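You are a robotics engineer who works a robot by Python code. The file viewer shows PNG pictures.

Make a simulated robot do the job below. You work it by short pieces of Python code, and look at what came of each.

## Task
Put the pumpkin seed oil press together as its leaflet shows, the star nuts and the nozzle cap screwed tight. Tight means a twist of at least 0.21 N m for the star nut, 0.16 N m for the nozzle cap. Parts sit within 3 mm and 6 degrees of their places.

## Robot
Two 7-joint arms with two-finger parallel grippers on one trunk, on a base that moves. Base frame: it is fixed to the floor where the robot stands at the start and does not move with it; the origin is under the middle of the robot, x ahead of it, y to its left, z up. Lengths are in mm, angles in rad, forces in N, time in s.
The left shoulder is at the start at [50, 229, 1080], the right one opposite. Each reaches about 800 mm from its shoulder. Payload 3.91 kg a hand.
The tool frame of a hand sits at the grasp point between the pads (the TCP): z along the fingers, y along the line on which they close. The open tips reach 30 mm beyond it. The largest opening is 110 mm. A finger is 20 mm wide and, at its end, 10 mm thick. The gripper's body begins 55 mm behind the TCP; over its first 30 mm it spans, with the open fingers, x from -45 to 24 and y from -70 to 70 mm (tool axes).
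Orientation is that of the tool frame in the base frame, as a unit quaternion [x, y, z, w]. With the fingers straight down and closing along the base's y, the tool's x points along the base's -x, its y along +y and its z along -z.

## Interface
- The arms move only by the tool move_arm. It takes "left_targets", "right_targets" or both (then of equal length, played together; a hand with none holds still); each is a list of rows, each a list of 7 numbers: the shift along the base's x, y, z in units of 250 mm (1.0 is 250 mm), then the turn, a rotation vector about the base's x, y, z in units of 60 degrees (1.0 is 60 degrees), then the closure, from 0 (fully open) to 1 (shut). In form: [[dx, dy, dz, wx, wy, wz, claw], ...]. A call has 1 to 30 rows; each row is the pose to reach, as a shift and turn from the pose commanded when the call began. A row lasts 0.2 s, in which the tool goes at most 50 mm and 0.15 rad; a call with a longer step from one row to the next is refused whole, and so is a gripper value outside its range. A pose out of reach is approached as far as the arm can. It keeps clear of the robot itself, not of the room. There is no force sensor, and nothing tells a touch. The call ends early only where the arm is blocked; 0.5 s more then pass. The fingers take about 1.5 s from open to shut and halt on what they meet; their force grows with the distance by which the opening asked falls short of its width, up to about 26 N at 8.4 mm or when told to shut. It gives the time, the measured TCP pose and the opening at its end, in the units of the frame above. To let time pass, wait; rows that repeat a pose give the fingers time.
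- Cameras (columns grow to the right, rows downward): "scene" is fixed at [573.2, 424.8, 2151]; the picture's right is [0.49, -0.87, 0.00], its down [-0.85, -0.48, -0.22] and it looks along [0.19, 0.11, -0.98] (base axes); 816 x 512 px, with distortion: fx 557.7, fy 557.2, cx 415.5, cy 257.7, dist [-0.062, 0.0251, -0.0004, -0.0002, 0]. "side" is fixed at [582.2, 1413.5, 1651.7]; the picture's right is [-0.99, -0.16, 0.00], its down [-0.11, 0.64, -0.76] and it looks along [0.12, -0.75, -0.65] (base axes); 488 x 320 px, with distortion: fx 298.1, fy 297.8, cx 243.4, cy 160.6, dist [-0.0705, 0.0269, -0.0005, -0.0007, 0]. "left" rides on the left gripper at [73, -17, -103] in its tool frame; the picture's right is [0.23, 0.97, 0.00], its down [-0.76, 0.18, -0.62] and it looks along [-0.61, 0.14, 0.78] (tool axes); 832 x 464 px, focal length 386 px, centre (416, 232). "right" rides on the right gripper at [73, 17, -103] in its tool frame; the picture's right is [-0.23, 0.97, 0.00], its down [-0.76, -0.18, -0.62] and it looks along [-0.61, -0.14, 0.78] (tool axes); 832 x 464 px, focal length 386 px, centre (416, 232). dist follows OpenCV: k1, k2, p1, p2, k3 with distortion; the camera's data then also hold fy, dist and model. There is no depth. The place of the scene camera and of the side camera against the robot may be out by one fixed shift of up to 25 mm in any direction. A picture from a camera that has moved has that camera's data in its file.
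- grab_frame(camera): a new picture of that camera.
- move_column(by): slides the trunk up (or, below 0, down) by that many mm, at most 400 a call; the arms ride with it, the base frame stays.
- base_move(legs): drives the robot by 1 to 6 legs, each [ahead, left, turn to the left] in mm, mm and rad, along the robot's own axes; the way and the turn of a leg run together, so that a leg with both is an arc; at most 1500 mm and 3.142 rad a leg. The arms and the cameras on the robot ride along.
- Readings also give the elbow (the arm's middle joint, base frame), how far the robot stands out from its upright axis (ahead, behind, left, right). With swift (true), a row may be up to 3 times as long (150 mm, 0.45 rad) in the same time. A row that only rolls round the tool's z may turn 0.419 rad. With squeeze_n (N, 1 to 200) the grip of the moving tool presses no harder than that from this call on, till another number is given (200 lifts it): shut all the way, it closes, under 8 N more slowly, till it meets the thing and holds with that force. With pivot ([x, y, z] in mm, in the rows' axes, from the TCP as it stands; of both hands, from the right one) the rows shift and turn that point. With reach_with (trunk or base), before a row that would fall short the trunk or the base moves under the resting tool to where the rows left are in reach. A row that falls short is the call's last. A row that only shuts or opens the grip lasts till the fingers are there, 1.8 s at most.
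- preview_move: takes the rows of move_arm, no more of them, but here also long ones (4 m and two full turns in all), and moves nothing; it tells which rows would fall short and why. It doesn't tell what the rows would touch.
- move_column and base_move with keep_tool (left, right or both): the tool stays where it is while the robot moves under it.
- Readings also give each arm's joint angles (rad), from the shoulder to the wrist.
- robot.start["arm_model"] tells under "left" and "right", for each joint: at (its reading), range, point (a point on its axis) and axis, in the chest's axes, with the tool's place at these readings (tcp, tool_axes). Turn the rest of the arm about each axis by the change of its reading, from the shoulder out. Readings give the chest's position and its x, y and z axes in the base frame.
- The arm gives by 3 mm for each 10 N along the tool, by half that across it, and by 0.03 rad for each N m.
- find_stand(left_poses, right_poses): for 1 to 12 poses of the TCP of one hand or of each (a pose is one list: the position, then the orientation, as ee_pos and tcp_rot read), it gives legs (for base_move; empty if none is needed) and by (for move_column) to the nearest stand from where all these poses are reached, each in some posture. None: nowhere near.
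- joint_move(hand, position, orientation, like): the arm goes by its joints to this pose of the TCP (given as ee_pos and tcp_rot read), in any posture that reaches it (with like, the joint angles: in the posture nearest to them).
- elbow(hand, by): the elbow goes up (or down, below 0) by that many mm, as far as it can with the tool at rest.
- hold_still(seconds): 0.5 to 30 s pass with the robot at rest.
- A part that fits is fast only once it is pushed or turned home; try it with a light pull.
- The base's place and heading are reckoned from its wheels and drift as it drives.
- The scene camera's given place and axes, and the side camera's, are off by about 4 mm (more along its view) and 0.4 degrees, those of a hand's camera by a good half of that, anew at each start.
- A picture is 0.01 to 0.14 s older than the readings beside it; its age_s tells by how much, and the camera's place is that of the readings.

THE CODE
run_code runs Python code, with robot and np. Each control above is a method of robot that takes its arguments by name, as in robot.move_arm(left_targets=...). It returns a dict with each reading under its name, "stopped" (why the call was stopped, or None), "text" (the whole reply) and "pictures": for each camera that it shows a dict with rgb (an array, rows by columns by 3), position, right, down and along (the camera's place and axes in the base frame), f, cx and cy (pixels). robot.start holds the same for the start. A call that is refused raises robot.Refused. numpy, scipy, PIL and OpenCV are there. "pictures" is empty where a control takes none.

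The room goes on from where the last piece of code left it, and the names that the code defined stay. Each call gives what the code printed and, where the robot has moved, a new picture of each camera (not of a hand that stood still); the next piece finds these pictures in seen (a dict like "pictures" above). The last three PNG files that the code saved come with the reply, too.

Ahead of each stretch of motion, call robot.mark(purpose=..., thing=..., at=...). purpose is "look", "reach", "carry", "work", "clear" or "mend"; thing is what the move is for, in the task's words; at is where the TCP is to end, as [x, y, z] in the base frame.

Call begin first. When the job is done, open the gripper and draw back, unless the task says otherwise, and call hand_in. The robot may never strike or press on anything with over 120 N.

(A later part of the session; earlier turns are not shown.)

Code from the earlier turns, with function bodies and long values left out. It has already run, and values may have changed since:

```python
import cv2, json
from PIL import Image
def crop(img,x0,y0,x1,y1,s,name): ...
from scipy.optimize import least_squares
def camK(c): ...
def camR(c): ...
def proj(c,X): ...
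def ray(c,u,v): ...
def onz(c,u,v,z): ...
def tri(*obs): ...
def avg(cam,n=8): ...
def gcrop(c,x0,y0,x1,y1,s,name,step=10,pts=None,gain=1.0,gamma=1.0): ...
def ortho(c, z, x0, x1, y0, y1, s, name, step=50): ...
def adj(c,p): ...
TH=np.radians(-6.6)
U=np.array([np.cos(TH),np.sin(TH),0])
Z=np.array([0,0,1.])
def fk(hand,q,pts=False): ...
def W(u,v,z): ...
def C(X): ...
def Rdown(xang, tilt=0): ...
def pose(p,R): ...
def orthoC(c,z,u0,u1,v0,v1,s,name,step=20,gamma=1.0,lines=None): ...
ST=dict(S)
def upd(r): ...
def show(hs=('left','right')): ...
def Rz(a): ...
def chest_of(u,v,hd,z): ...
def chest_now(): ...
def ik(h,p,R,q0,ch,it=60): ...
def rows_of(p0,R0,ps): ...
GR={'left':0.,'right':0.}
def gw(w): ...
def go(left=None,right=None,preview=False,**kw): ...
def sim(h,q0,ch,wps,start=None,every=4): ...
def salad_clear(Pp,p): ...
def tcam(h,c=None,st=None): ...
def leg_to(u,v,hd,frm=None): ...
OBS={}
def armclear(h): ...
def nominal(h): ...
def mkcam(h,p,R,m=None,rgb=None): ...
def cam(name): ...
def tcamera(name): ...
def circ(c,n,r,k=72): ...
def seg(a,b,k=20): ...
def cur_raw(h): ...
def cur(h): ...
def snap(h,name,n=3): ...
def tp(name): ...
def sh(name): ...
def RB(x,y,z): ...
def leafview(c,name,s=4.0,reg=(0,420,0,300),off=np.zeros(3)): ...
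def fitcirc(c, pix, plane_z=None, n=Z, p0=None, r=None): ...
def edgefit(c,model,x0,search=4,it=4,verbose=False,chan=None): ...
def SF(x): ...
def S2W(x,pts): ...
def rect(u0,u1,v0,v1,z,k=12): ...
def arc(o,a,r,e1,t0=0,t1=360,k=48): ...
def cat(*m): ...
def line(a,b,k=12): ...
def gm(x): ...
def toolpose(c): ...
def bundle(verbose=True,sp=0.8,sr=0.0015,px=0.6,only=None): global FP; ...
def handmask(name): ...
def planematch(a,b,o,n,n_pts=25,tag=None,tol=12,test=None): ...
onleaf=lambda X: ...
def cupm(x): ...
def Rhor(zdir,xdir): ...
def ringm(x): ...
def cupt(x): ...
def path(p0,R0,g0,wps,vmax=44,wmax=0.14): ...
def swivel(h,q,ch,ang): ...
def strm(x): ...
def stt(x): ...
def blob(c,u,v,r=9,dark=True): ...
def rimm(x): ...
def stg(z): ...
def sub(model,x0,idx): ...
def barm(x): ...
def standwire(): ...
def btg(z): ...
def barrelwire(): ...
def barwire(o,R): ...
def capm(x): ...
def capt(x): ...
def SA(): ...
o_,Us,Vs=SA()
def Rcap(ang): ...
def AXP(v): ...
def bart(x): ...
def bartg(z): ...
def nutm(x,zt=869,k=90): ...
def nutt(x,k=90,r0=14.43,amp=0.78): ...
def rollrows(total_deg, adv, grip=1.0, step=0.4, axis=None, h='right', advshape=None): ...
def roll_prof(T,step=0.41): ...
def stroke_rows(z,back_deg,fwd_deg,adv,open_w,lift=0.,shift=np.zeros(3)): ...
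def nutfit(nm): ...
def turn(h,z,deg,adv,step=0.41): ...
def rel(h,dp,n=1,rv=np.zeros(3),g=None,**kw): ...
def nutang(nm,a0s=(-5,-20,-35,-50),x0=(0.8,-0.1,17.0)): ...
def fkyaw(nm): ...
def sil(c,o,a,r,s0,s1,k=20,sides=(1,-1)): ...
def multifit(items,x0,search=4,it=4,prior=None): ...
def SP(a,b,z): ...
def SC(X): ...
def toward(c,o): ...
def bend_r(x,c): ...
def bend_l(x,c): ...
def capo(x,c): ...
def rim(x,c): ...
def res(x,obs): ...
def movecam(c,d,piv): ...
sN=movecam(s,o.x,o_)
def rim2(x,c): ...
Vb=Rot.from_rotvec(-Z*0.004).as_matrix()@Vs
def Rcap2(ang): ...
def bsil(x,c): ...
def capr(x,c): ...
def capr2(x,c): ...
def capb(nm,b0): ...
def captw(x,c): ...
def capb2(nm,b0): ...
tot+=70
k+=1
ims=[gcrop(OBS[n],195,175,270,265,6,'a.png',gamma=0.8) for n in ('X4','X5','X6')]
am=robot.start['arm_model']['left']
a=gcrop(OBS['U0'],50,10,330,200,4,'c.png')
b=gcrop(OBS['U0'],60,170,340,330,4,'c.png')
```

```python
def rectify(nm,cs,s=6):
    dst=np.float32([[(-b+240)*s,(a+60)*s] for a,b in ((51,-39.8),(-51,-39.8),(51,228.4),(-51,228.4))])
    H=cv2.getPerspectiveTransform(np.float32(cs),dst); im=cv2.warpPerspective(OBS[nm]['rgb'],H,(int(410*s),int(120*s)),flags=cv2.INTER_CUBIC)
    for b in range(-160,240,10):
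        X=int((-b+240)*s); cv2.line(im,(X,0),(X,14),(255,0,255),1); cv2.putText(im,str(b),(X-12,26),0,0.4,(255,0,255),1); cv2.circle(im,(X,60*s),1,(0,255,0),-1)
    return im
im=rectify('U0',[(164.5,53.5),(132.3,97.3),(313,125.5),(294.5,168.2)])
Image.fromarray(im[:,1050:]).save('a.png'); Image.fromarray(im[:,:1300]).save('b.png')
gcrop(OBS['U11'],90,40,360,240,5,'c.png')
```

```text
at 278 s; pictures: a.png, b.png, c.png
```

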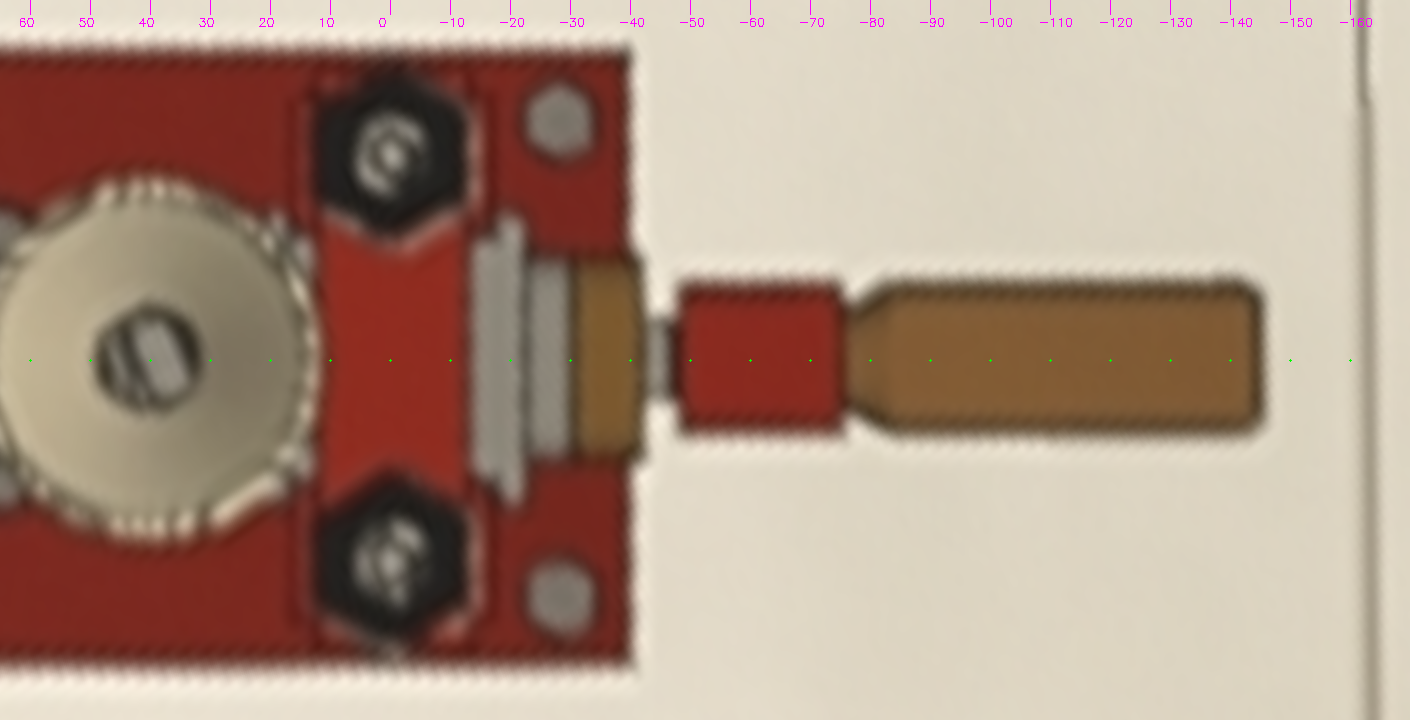

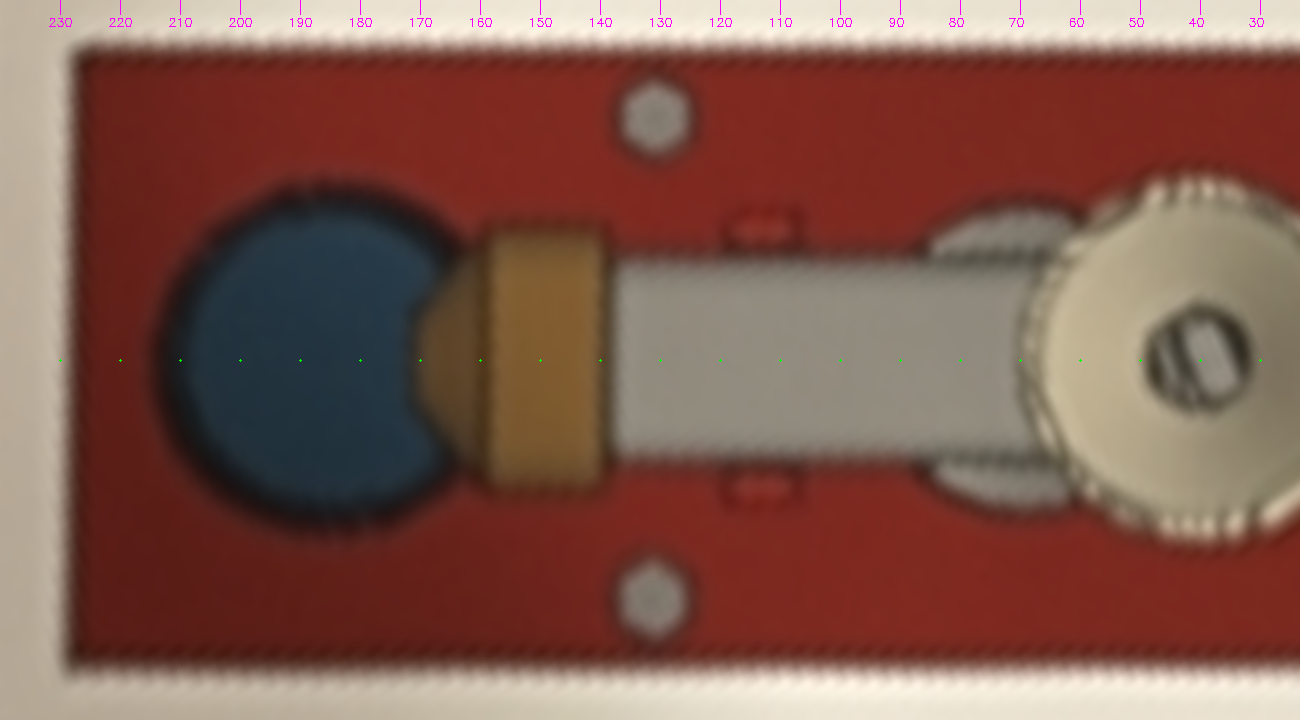

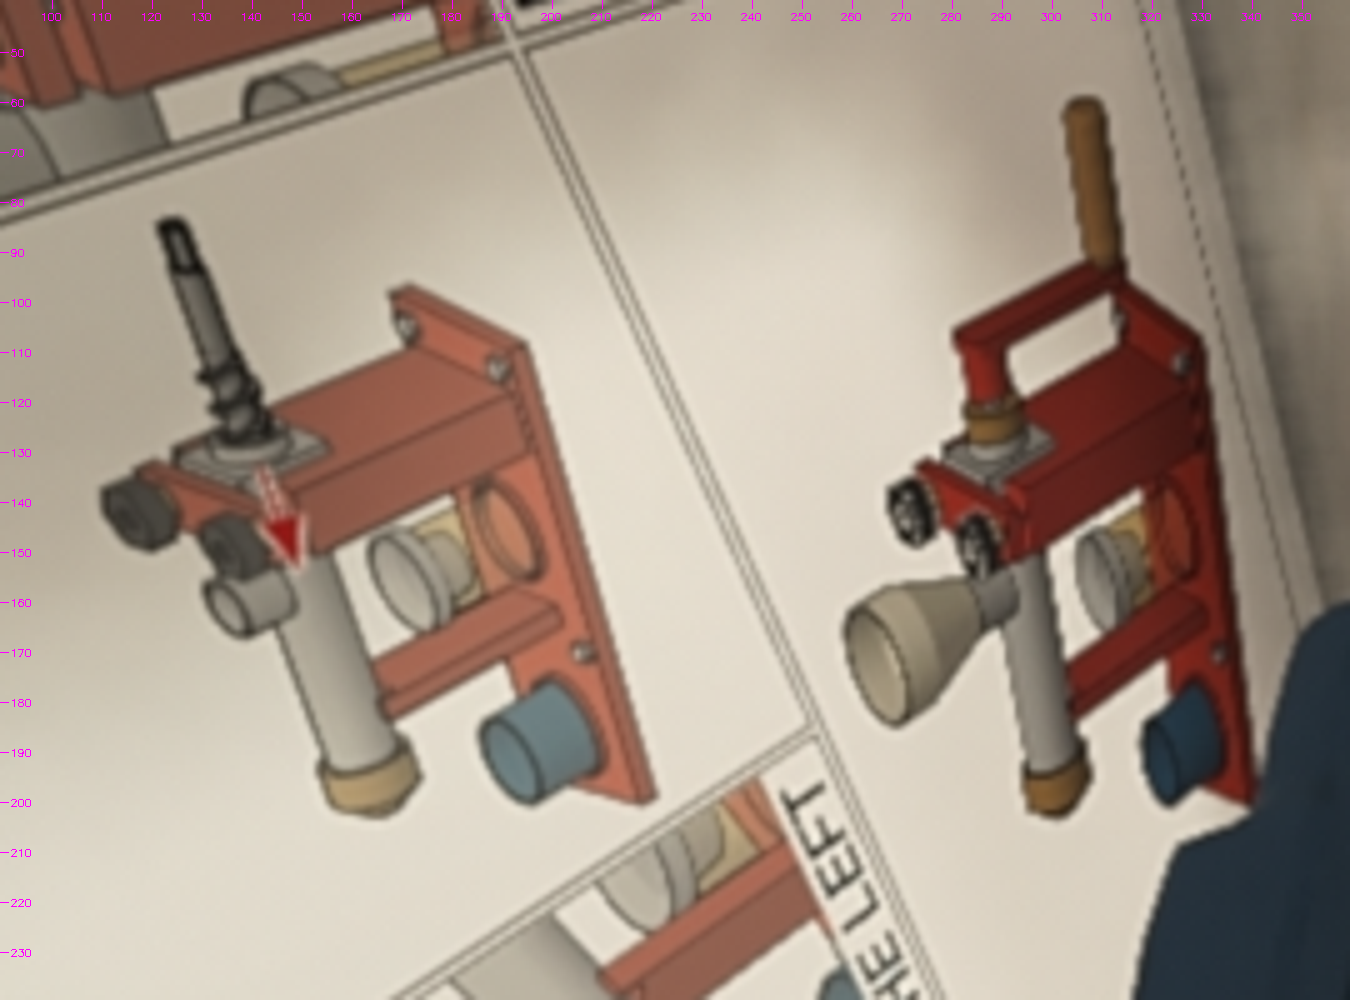

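```python
print(ST['trunk travel left (down, up)'],ST['chest position'])
for px in [(415,363),(455,291),(652,406),(578,462)]: print(px,C(onz(sN,*px,851)),C(onz(sN,*px,1114)))
for px in [(168,220),(300,303),(450,405),(600,505)]: print('edge?',px,C(onz(sN,*px,851)))
orthoC(sN,851,380,780,-100,1000,1.1,'a.png',step=50)
```

```text
[-434.0, 69.0] [358.9, 905.0, 1214.4]
(415, 363) [537.5  498.98 851.  ] [ 530.97  493.97 1114.  ]
(455, 291) [727.95 517.94 851.  ] [ 682.74  509.08 1114.  ]
(652, 406) [766.17   0.22 851.  ] [ 713.2    96.52 1114.  ]
(578, 462) [566.4   75.93 851.  ] [ 554.01  156.85 1114.  ]
edge? (168, 220) [ 470.18 1189.08  851.  ]
edge? (300, 303) [495.76 798.91 851.  ]
edge? (450, 405) [506.09 380.43 851.  ]
edge? (600, 505) [516.82 -12.86 851.  ]
at 278 s; pictures: a.png
```

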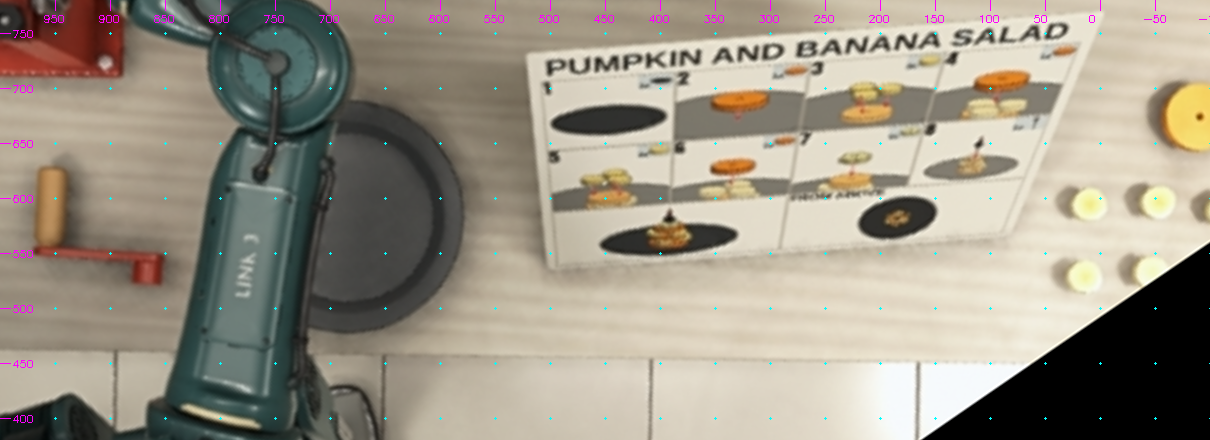

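```python
def RW(stand,x,y,z):
    u,v,hd=stand; a=np.radians(hd); return W(u+x*np.cos(a)-y*np.sin(a),v+x*np.sin(a)+y*np.cos(a),z)
def swivel(h,q,ch,dz):
    # move the elbow in the null space until it has risen by dz
    cp,cR=ch; a,B,Pp,A=fk(h,q,True); p,R=cR@a+cp,cR@B; z0=(cR@Pp[3])[2]; q=np.array(q,float)
    for i in range(400):
        a,B,Pp,A=fk(h,q,True); z=(cR@Pp[3])[2]
        if (z-z0-dz)*np.sign(dz)>=0: break
        J=np.vstack([np.cross(A,a-Pp).T/300,A.T]); n=np.linalg.svd(J)[2][-1]
        z1=(cR@fk(h,q+0.01*n,True)[2][3])[2]
        if abs(z1-z)<0.02: break
        q=ik(h,p,R,q+0.02*n*np.sign((z1-z)*dz),ch)[0]
    return q
S0_=(250.5,936.7,12.67); SB=(240,135,-32); SW=(283,250,4)
pl,Rl=cur('left'); pr,Rr=cur('right')
for yaw in (200,):
    print('yaw',yaw)
    q=sim('left',ST['left_joint angles'],chest_now(),[(pl+Vb*42+Z*4,None,0),(RW(S0_,480,300,1135),Rdown(yaw+32+12.67-20,25),0)],every=5)
    ch=chest_of(*SB,1279)
    q=sim('left',q,ch,[(W(900,290,1170),Rdown(yaw,25),0),(W(990,298,1000),Rdown(yaw,18),0),(W(1010,301,897),Rdown(yaw,18),0)],every=3)
```

```text
yaw 200
0 [ 766. 1120.  981.] [ 0.99  0.34 -1.05  0.72 -0.56  1.51 -1.89] 0.0 0.0 elb [ 479. 1316. 1059.] wr [ 770. 1310.  981.] salad 629
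5 [ 732. 1199. 1029.] [ 1.22  0.67 -1.2   1.15 -0.9   1.47 -1.78] 0.0 0.0 elb [ 448. 1401. 1134.] wr [ 745. 1357. 1134.] salad 698
10 [ 694. 1264. 1080.] [ 1.5   0.87 -1.33  1.55 -1.33  1.56 -1.68] 0.0 0.0 elb [ 412. 1440. 1204.] wr [ 686. 1329. 1259.] salad 759
15 [ 656. 1329. 1131.] [ 1.71  1.01 -1.43  1.93 -1.8   1.72 -1.69] 0.0 0.0 elb [ 370. 1460. 1242.] wr [ 603. 1281. 1307.] salad 796
16 [ 653. 1335. 1135.] [ 1.72  1.02 -1.44  1.96 -1.84  1.73 -1.7 ] 0.0 0.0 elb [ 366. 1462. 1243.] wr [ 596. 1278. 1307.] salad 796
0 [ 813.  151. 1196.] [ 1.71  1.07 -1.45  1.95 -1.85  1.73 -1.72] 0.0 0.0 elb [ 682.  437. 1305.] wr [ 733.  148. 1369.] salad 132
3 [ 879.  257. 1176.] [ 1.68  1.27 -1.48  1.8  -1.92  1.66 -1.82] 0.0 0.0 elb [ 652.  489. 1293.] wr [ 802.  235. 1348.] salad 182
6 [ 941.  294. 1093.] [ 1.53  1.23 -1.55  1.51 -1.94  1.42 -1.92] 0.0 0.0 elb [ 659.  480. 1275.] wr [ 874.  269. 1270.] salad 160
9 [994. 299. 980.] [ 1.34  1.01 -1.6   1.05 -1.84  1.14 -2.11] 0.0 0.0 elb [ 687.  424. 1237.] wr [ 939.  278. 1160.] salad 116
12 [1009.  301.  901.] [ 1.19  0.84 -1.59  0.72 -1.77  0.97 -2.23] 0.0 0.0 elb [ 693.  378. 1196.] wr [ 954.  281. 1082.] salad 74
13 [1010.  301.  897.] [ 1.18  0.83 -1.59  0.7  -1.77  0.96 -2.25] 0.0 0.0 elb [ 694.  375. 1193.] wr [ 955.  281. 1078.] salad 72
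at 278 s; pictures: none, as the robot has not moved
```

```python
SB=(236,175,-43)
robot.mark(purpose='clear',thing='nozzle cap',at=[float(x) for x in RW(S0_,450,330,1138)])
GR['left']=1; go(left=[(None,None,gw(58))])
pl,Rl=cur('left'); pr,Rr=cur('right')
go(left=[(pl+Vb*40+Z*1,None,gw(58),25),(pl+Vb*62+Z*22-U*10,None,gw(56)),(RW(S0_,450,330,1138),Rdown(245,22),gw(50))],right=[(pr+Z*25,None,gw(50),20,0.05),(RW(S0_,500,-200,1138),Rdown(72),gw(50),20,0.10)])
c=snap('right','Y0'); show()
robot.mark(purpose='reach',thing='bush',at=[float(x) for x in W(1012,302,897)])
upd(robot.move_column(by=float(ST['trunk travel left (down, up)'][1]-3))); show()
```

```text
left uvz [ 615.55 1358.35 1139.2 ] x [-0.39, -0.841, -0.374] z [0.153, 0.341, -0.927] w 49.9 q [1.766, 1.072, -1.468, 1.963, -1.761, 1.874, -1.408] elb [ 349.71 1465.21 1244.1 ]
right uvz [ 782.66  848.89 1136.79] x [0.314, 0.949, -0.003] z [-0.001, -0.003, -1.0] w 50.6 q [1.733, 0.702, -1.447, 1.552, -1.449, 1.805, -0.157] elb [ 633.73  599.21 1255.1 ]
base [250.5 936.7] 12.67 chest z 1214.0 out [576.0, 295.0, 556.0, 480.0] t 282.8
left uvz [ 615.17 1357.3  1203.9 ] x [-0.39, -0.841, -0.374] z [0.153, 0.341, -0.927] w 49.9 q [1.754, 1.07, -1.456, 1.967, -1.766, 1.878, -1.405] elb [ 351.26 1464.88 1308.2 ]
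right uvz [ 782.41  848.95 1201.7 ] x [0.314, 0.949, -0.001] z [0.001, -0.002, -1.0] w 50.6 q [1.744, 0.703, -1.461, 1.552, -1.442, 1.796, -0.157] elb [ 632.44  601.68 1324.7 ]
base [250.5 936.7] 12.67 chest z 1279.2 out [577.0, 295.0, 556.0, 480.0] t 284.2
at 284 s; pictures: scene, right, left, side
```

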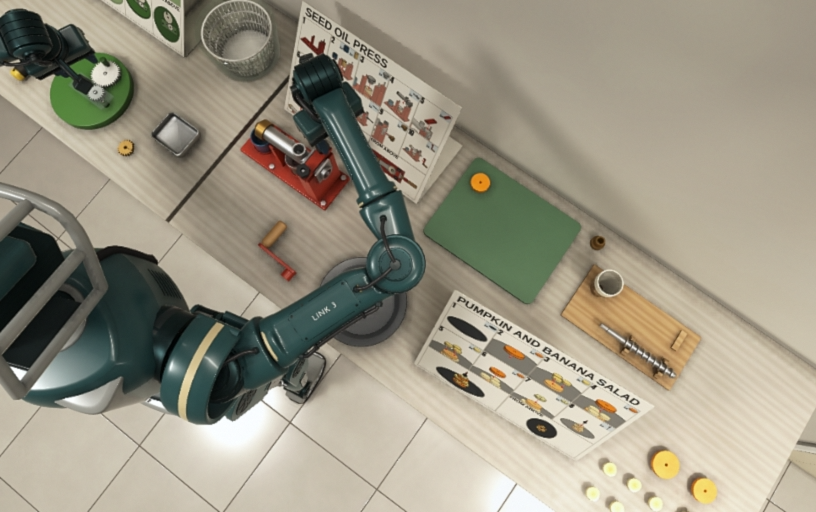

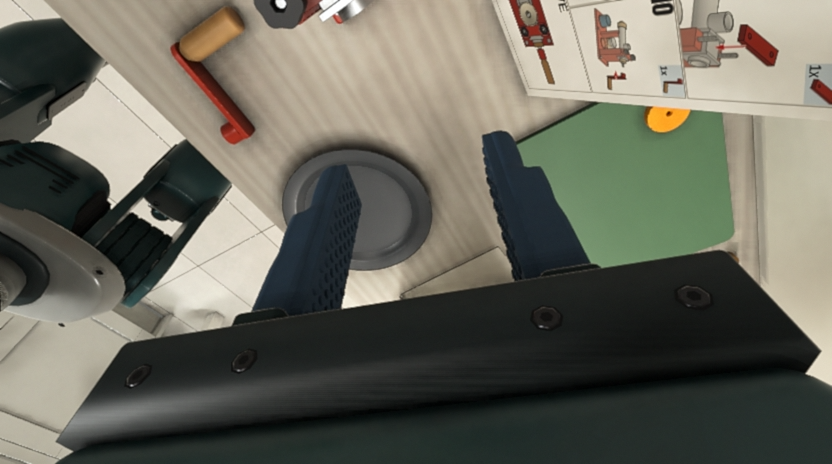

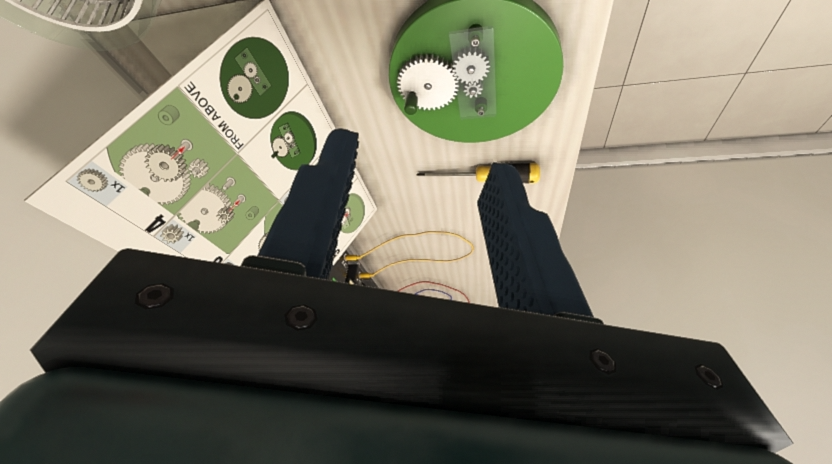

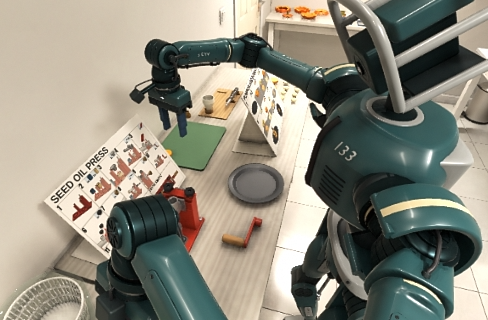

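```python
SC0=avg('scene')
def pose_of(u,v,hd): t=W(u,v,0); return [t[0],t[1],TH+np.radians(hd)]
mid=(224,520,-9)
legs=[leg_to(*mid),leg_to(*SB,frm=pose_of(*mid))]; print(legs)
r=upd(robot.base_move(legs=legs)); show()
c=snap('left','Y1'); sN['rgb']=avg('scene')['rgb']; print(armclear('left'),armclear('right'))
```

```text
[[-40.07892032284073, -418.1243672038414, -0.3782713633111154], [164.42549476807812, -309.34235201264426, -0.5934119456780722]]
left uvz [ 778.23   91.55 1205.3 ] x [-0.919, -0.121, -0.375] z [0.371, 0.054, -0.927] w 49.9 q [1.756, 1.068, -1.456, 1.965, -1.765, 1.88, -1.405] elb [ 727.41  371.57 1314.1 ]
right uvz [ 439.84 -320.37 1203.4 ] x [0.971, 0.241, -0.004] z [-0.004, -0.001, -1.0] w 50.6 q [1.744, 0.703, -1.461, 1.552, -1.44, 1.796, -0.159] elb [ 146.76 -327.9  1324.2 ]
base [230.63 177.48] -45.02 chest z 1278.9 out [576.0, 295.0, 556.0, 479.0] t 291.3
(111, array([-0.97,  0.03, -0.04])) (501, array([-0.98, -0.15, -0.36]))
at 291 s; pictures: scene, right, left, side
```

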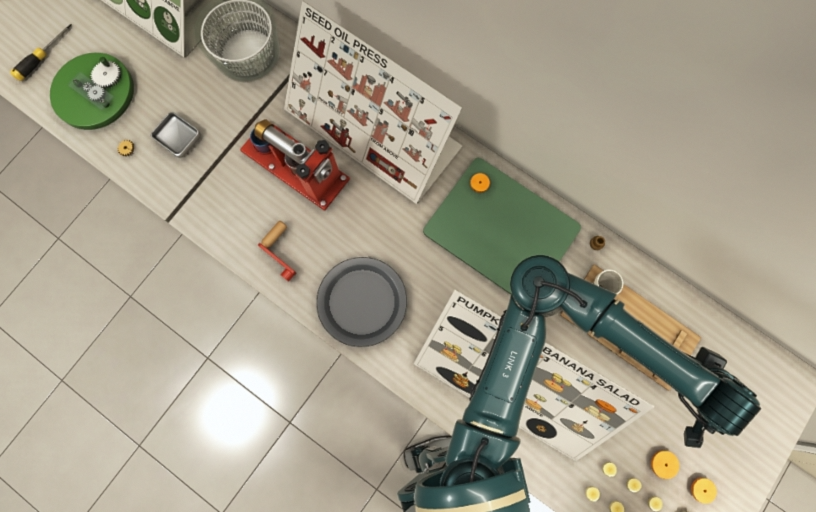

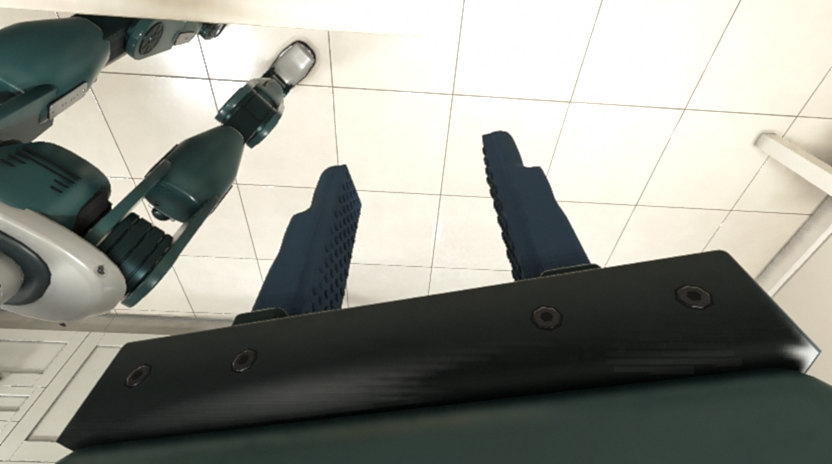

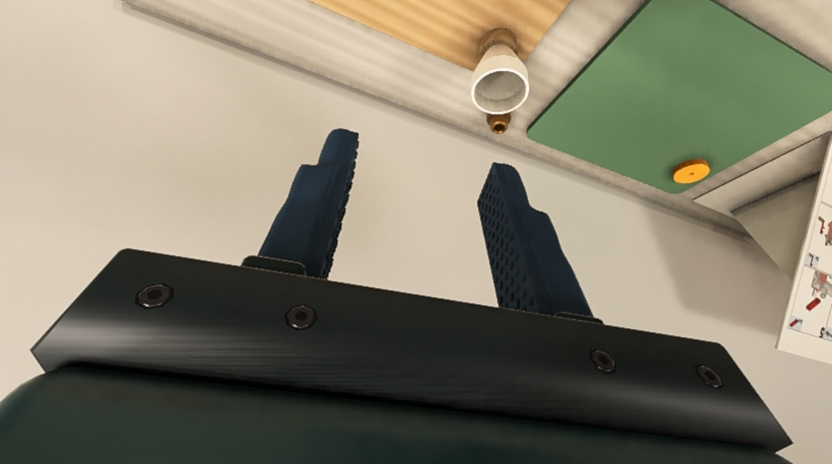

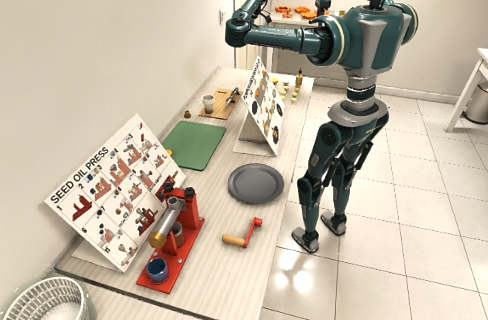

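```python
c=cam('Y1')
a=gcrop(c,450,20,560,150,7,'a.png',gamma=0.8); gcrop(sN,560,220,650,310,10,'b.png',gamma=0.8)
prs=[('bush',(499,127),(598.3,241.3),877),('hopper',(500,91.5),(609.5,282.5),939),('slice',(691.5,172.5),(480.7,182.3),866)]
for n,pa,pb,z in prs: print(n,C(onz(c,*pa,z)),C(onz(sN,*pb,z)))
for px in [(125,5),(300,70),(520,147),(690,207)]: print('back edge',C(onz(c,*px,851)))
for px in [(470,142),(600,220),(700,291),(810,370)]: print('back edge scene',C(onz(sN,*px,851)))
```

```text
bush [1015.65  266.44  877.  ] [1015.94  306.08  877.  ]
hopper [918.08 209.27 939.  ] [924.65 245.24 939.  ]
slice [987.6  584.67 866.  ] [982.12 616.25 866.  ]
back edge [1046.86 -206.4   851.  ]
back edge [1055.62   -5.27  851.  ]
back edge [1061.38  330.44  851.  ]
back edge [1068.57  685.81  851.  ]
back edge scene [1061.4   698.77  851.  ]
back edge scene [1074.8   326.72  851.  ]
back edge scene [1062.94   38.3   851.  ]
back edge scene [1049.52 -269.76  851.  ]
at 291 s; pictures: a.png, b.png
```

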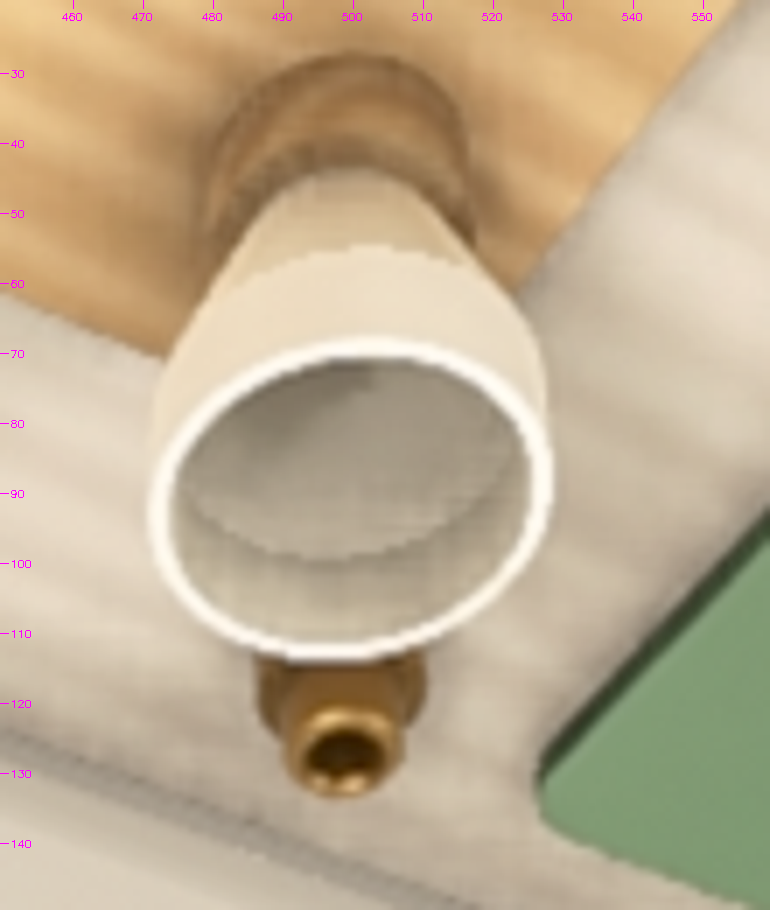

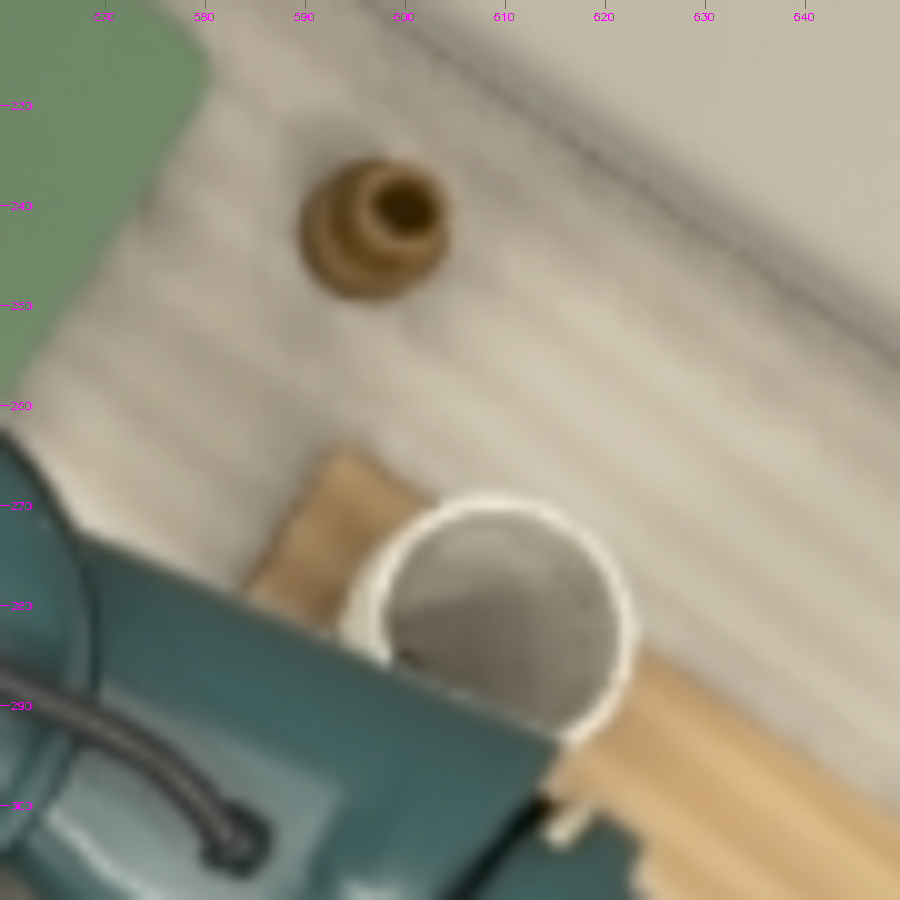

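```python
SAL=[W(681,474,1114),W(703,61,1114)]
BU=W(1015.6,266.4,877); Rb=Rdown(196,16)
def tcp_for(pt,R,ztool): return pt-R[:,2]*ztool
pg=tcp_for(W(1015.6,266.4,868.3),Rb,30); print(C(pg))
hov=pg-Rb[:,2]*48
wps=[(W(900,200,1170),Rdown(194,20),gw(50)),(W(965,252,1040),Rb,gw(50)),(hov,Rb,gw(48))]
q=sim('left',ST['left_joint angles'],chest_now(),wps+[(pg,Rb,0)],every=2)
q2=swivel('left',q,chest_now(),60); print(q2); sim('left',q2,chest_now(),[(pg+Z*0.1,Rb,0)])
print(go(left=wps+[(pg,Rb,gw(48))],preview=True))
```

```text
[1007.65  264.12  897.14]
0 [ 793.  105. 1200.] [ 1.75  1.11 -1.46  1.95 -1.78  1.86 -1.45] 0.0 0.0 elb [ 724.  386. 1308.] wr [ 723.   94. 1377.] salad 126
2 [ 853.  158. 1183.] [ 1.72  1.26 -1.48  1.84 -1.84  1.77 -1.64] 0.0 0.0 elb [ 710.  428. 1297.] wr [ 787.  144. 1361.] salad 170
4 [ 907.  206. 1155.] [ 1.67  1.34 -1.51  1.68 -1.87  1.65 -1.81] 0.0 0.0 elb [ 700.  449. 1289.] wr [ 846.  190. 1335.] salad 174
6 [ 942.  233. 1086.] [ 1.55  1.35 -1.58  1.53 -1.86  1.44 -1.89] 0.0 0.0 elb [ 699.  453. 1277.] wr [ 887.  218. 1268.] salad 163
8 [ 973.  254. 1015.] [ 1.42  1.29 -1.64  1.32 -1.82  1.23 -1.98] 0.0 0.0 elb [ 706.  438. 1262.] wr [ 923.  240. 1197.] salad 148
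10 [997. 261. 937.] [ 1.27  1.16 -1.68  1.06 -1.75  1.02 -2.07] 0.0 0.0 elb [ 717.  403. 1234.] wr [ 947.  247. 1119.] salad 122
12 [1007.  264.  901.] [ 1.19  1.07 -1.68  0.9  -1.69  0.94 -2.14] 0.0 0.0 elb [ 720.  381. 1215.] wr [ 956.  249. 1084.] salad 105
13 [1008.  264.  897.] [ 1.18  1.06 -1.68  0.88 -1.68  0.93 -2.15] 0.0 0.0 elb [ 721.  379. 1213.] wr [ 957.  250. 1080.] salad 103
[ 1.57  0.93 -2.57  0.88 -1.08  0.68 -2.22]
0 [1008.  264.  897.] [ 1.57  0.93 -2.57  0.88 -1.08  0.68 -2.22] 0.0 0.0 elb [ 735.  337. 1262.] wr [ 958.  250. 1080.] salad 144
3 [1008.  264.  897.] [ 1.57  0.93 -2.57  0.88 -1.09  0.68 -2.22] 0.0 0.0 elb [ 735.  337. 1262.] wr [ 957.  250. 1080.] salad 144
every row is in reach
at 291 s; pictures: scene, side
```

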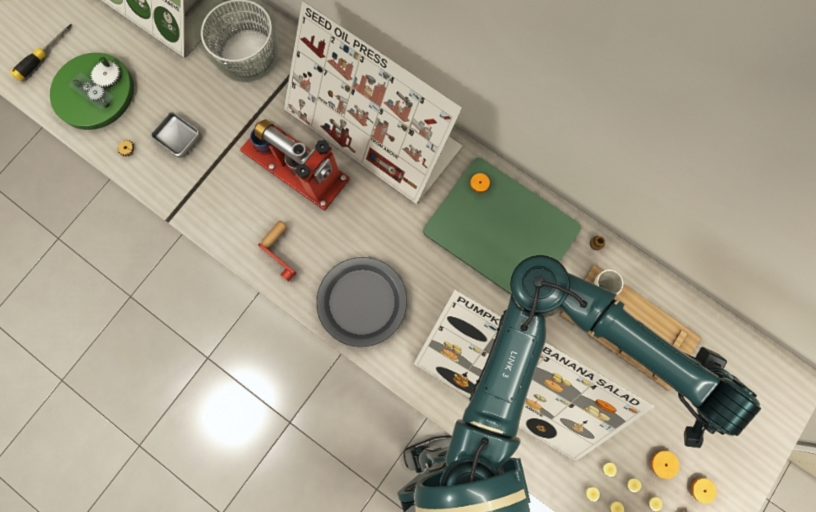

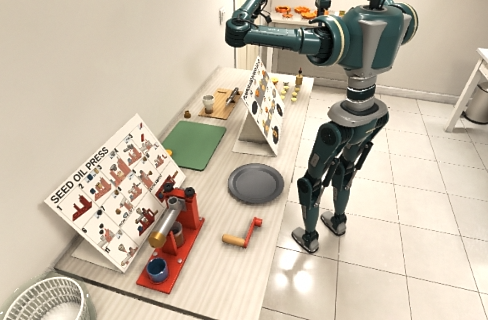

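```python
robot.mark(purpose='reach',thing='bush',at=[float(x) for x in pg])
hov=pg-Rb[:,2]*42
go(left=[(W(900,200,1170),Rdown(194,20),gw(48)),(W(965,252,1040),Rb,gw(44)),(hov,Rb,gw(42),30)])
c=snap('left','Y2'); show(['left']); print(armclear('left'))
gcrop(c,330,60,520,200,6,'a.png',gamma=0.8)
```

```text
left uvz [995.77 261.13 937.04] x [-0.923, -0.264, -0.279] z [0.269, 0.074, -0.96] w 41.6 q [1.229, 1.168, -1.627, 1.073, -1.778, 1.03, -2.061] elb [ 720.13  404.05 1231.6 ]
base [230.56 177.17] -45.02 chest z 1279.8 out [577.0, 295.0, 635.0, 480.0] t 294.3
(120, array([ 0.82, -0.21, -0.46]))
at 294 s; pictures: scene, left, side, a.png
```

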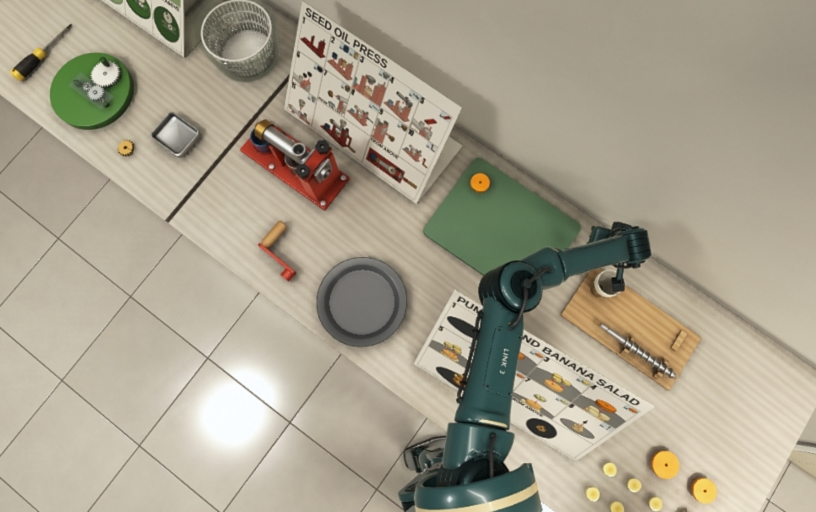

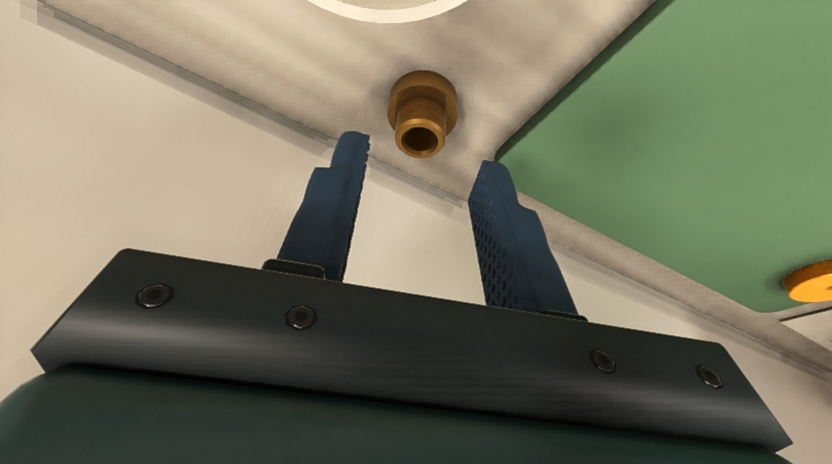

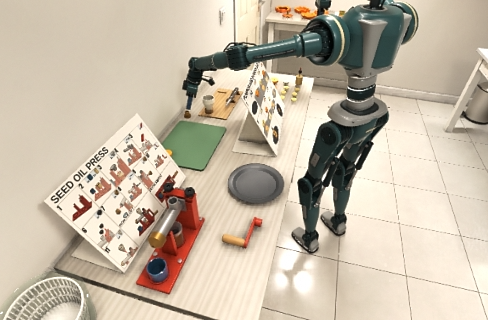

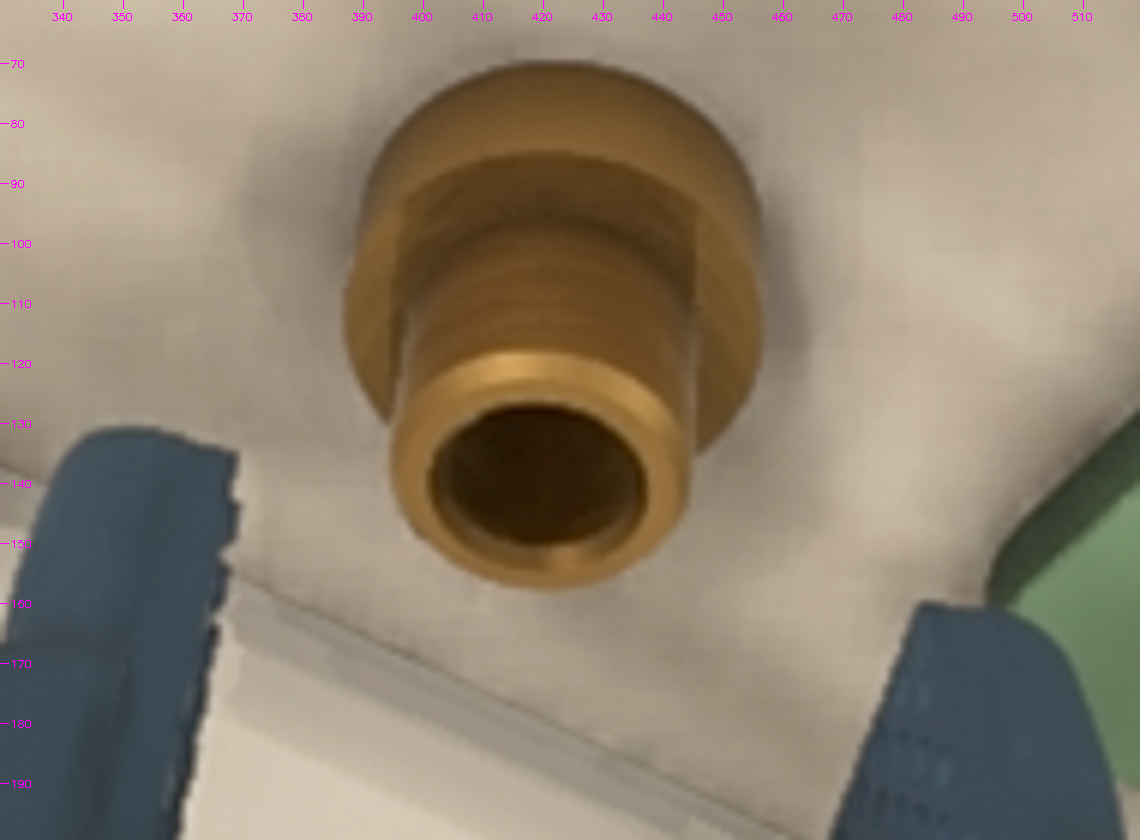

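```python
def bushm(o,ax,c,rf=16.5,hf=12,rn=11.3,H=28,rb=7.9,near=False):
    t_=c['position']-o
    m=[arc(o,ax,rf,t_,-70,70,30),arc(o+ax*hf,ax,rf,t_,-125,125,50),arc(o+ax*(H-1.5),ax,rn,t_,-60,60,20),arc(o+ax*(H-0.7),ax,rn-0.7,t_,110,250,24),arc(o+ax*H,ax,rb,t_,-70,70,24),sil(c,o,ax,rn,hf+3,H-3,8)]
    return cat(*m)
c2=cam('Y2'); c1=cam('Y1')
x=multifit([(c2,lambda x,c:bushm(W(x[0],x[1],851),Z,c,*x[2:7]))],[1015.6,266.4,16.5,12,11.3,28,7.9],search=5,it=5); print(x)
gcrop(c2,370,60,480,170,9,'a.png',gamma=0.8,pts=proj(c2,bushm(W(x[0][0],x[0][1],851),Z,c2,*x[0][2:7])[0]))
top=W(x[0][0],x[0][1],851+x[0][5]); print(proj(c2,top),proj(c1,top))
X,e=tri((c2,*proj(c2,top)[0]),(c1,498.6,127.3))[:2]; print(C(X),e)
def hrim(x,c): return arc(W(*x[:3]),Z,x[3],U,k=120)
xh=multifit([(c1,hrim)],[918,209,939,31],prior=lambda x:np.array([(x[2]-939)*10]),search=2); print(xh)
o=least_squares(res,[918,209,939,31],args=([(c1,[(471.2,93),(484,72.5),(503,68),(523,75),(528.7,89),(520,106),(497,114),(478,108)]),(c2,[(308,0),(340,16),(385,23),(430,18),(467,0)])],),diff_step=1e-3); print(o.x,np.round(o.fun,1))
```

```text
(array([1014.19,  266.11,   16.72,   11.84,   11.59,   29.73,    8.23]), 0.02, [0.99])
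[[419.16 141.25]] [[499.4  128.21]]
[1023.59  270.52  868.81] [np.float64(0.145118412790049), np.float64(0.14511841279036283)]
(array([919.26, 209.08, 939.  ,  29.54]), 0.04, [0.68])
[918.12 209.83 938.39  30.68] [0.4 0.8 2.2 2.7 2.2 0.3 0.3 0.6 1.  1.6 1.  1.5 1. ]
at 294 s; pictures: a.png
```

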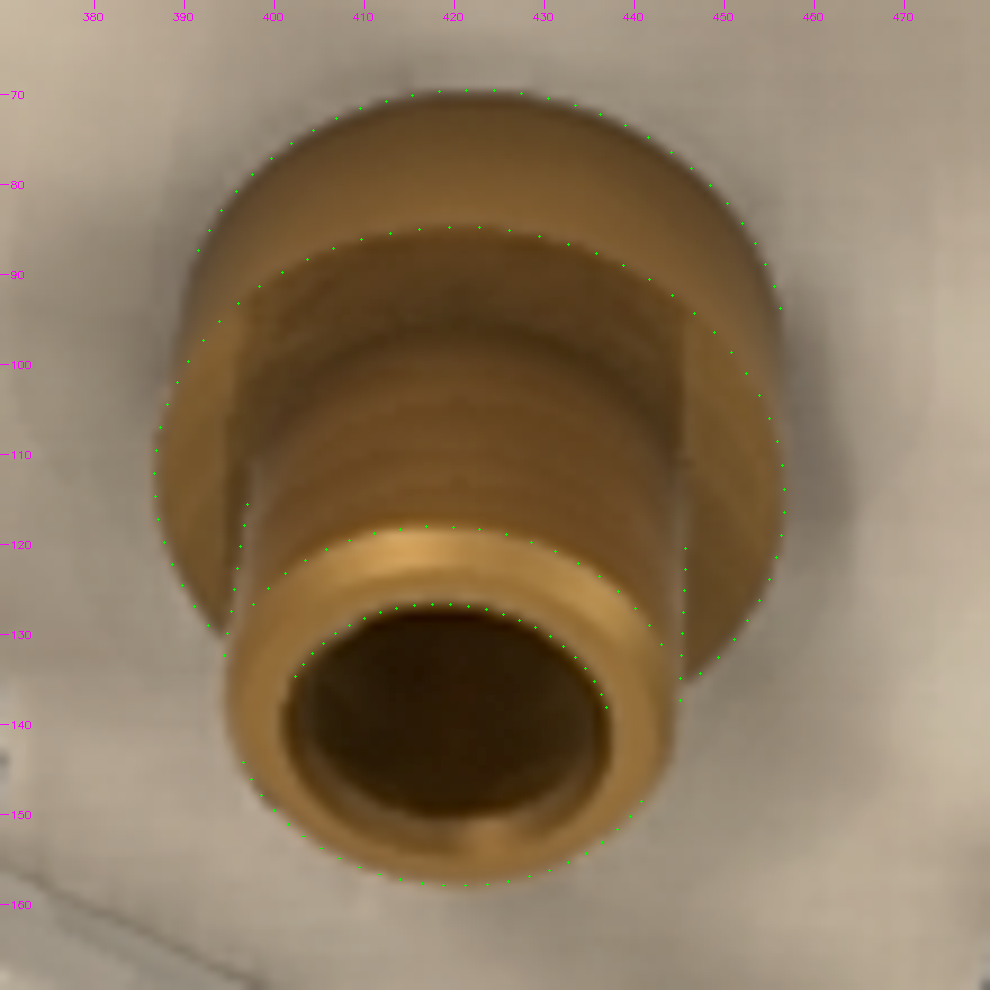

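```python
BP=x[0][2:7]
pg=tcp_for(W(1014.2,266.1,874),Rb,24.3); print(C(pg))
go(left=[(pg,Rb,gw(36),16)])
c=snap('left','Y3'); c3=cam('Y3')
x3=multifit([(c3,lambda x,c:bushm(W(*x),Z,c,*BP))],[1014.2,266.1,851],search=5,it=5); p,R=tp('Y3'); o=W(*x3[0]); inh=R.T@(o+Z*23-p); print(x3,inh,armclear('left'))
gcrop(c3,330,90,520,230,6,'a.png',gamma=0.8,pts=proj(c3,bushm(o,Z,c3,*BP)[0]))
if abs(inh[0])<3 and abs(inh[1])<3 and 21.5<inh[2]<27:
    go(left=[(None,None,1)]); print(ST['left_width']); c=snap('left','Y4'); gcrop(c,330,90,520,230,6,'b.png',gamma=0.8)
```

```text
[1007.76  264.25  897.36]
(array([1015.07,  266.53,  851.63]), 0.02, [1.0]) [ 0.37  1.42 23.85] (100, array([ 0.29,  0.32, -1.38]))
22.3
at 297 s; pictures: scene, left, side, a.png, b.png
```

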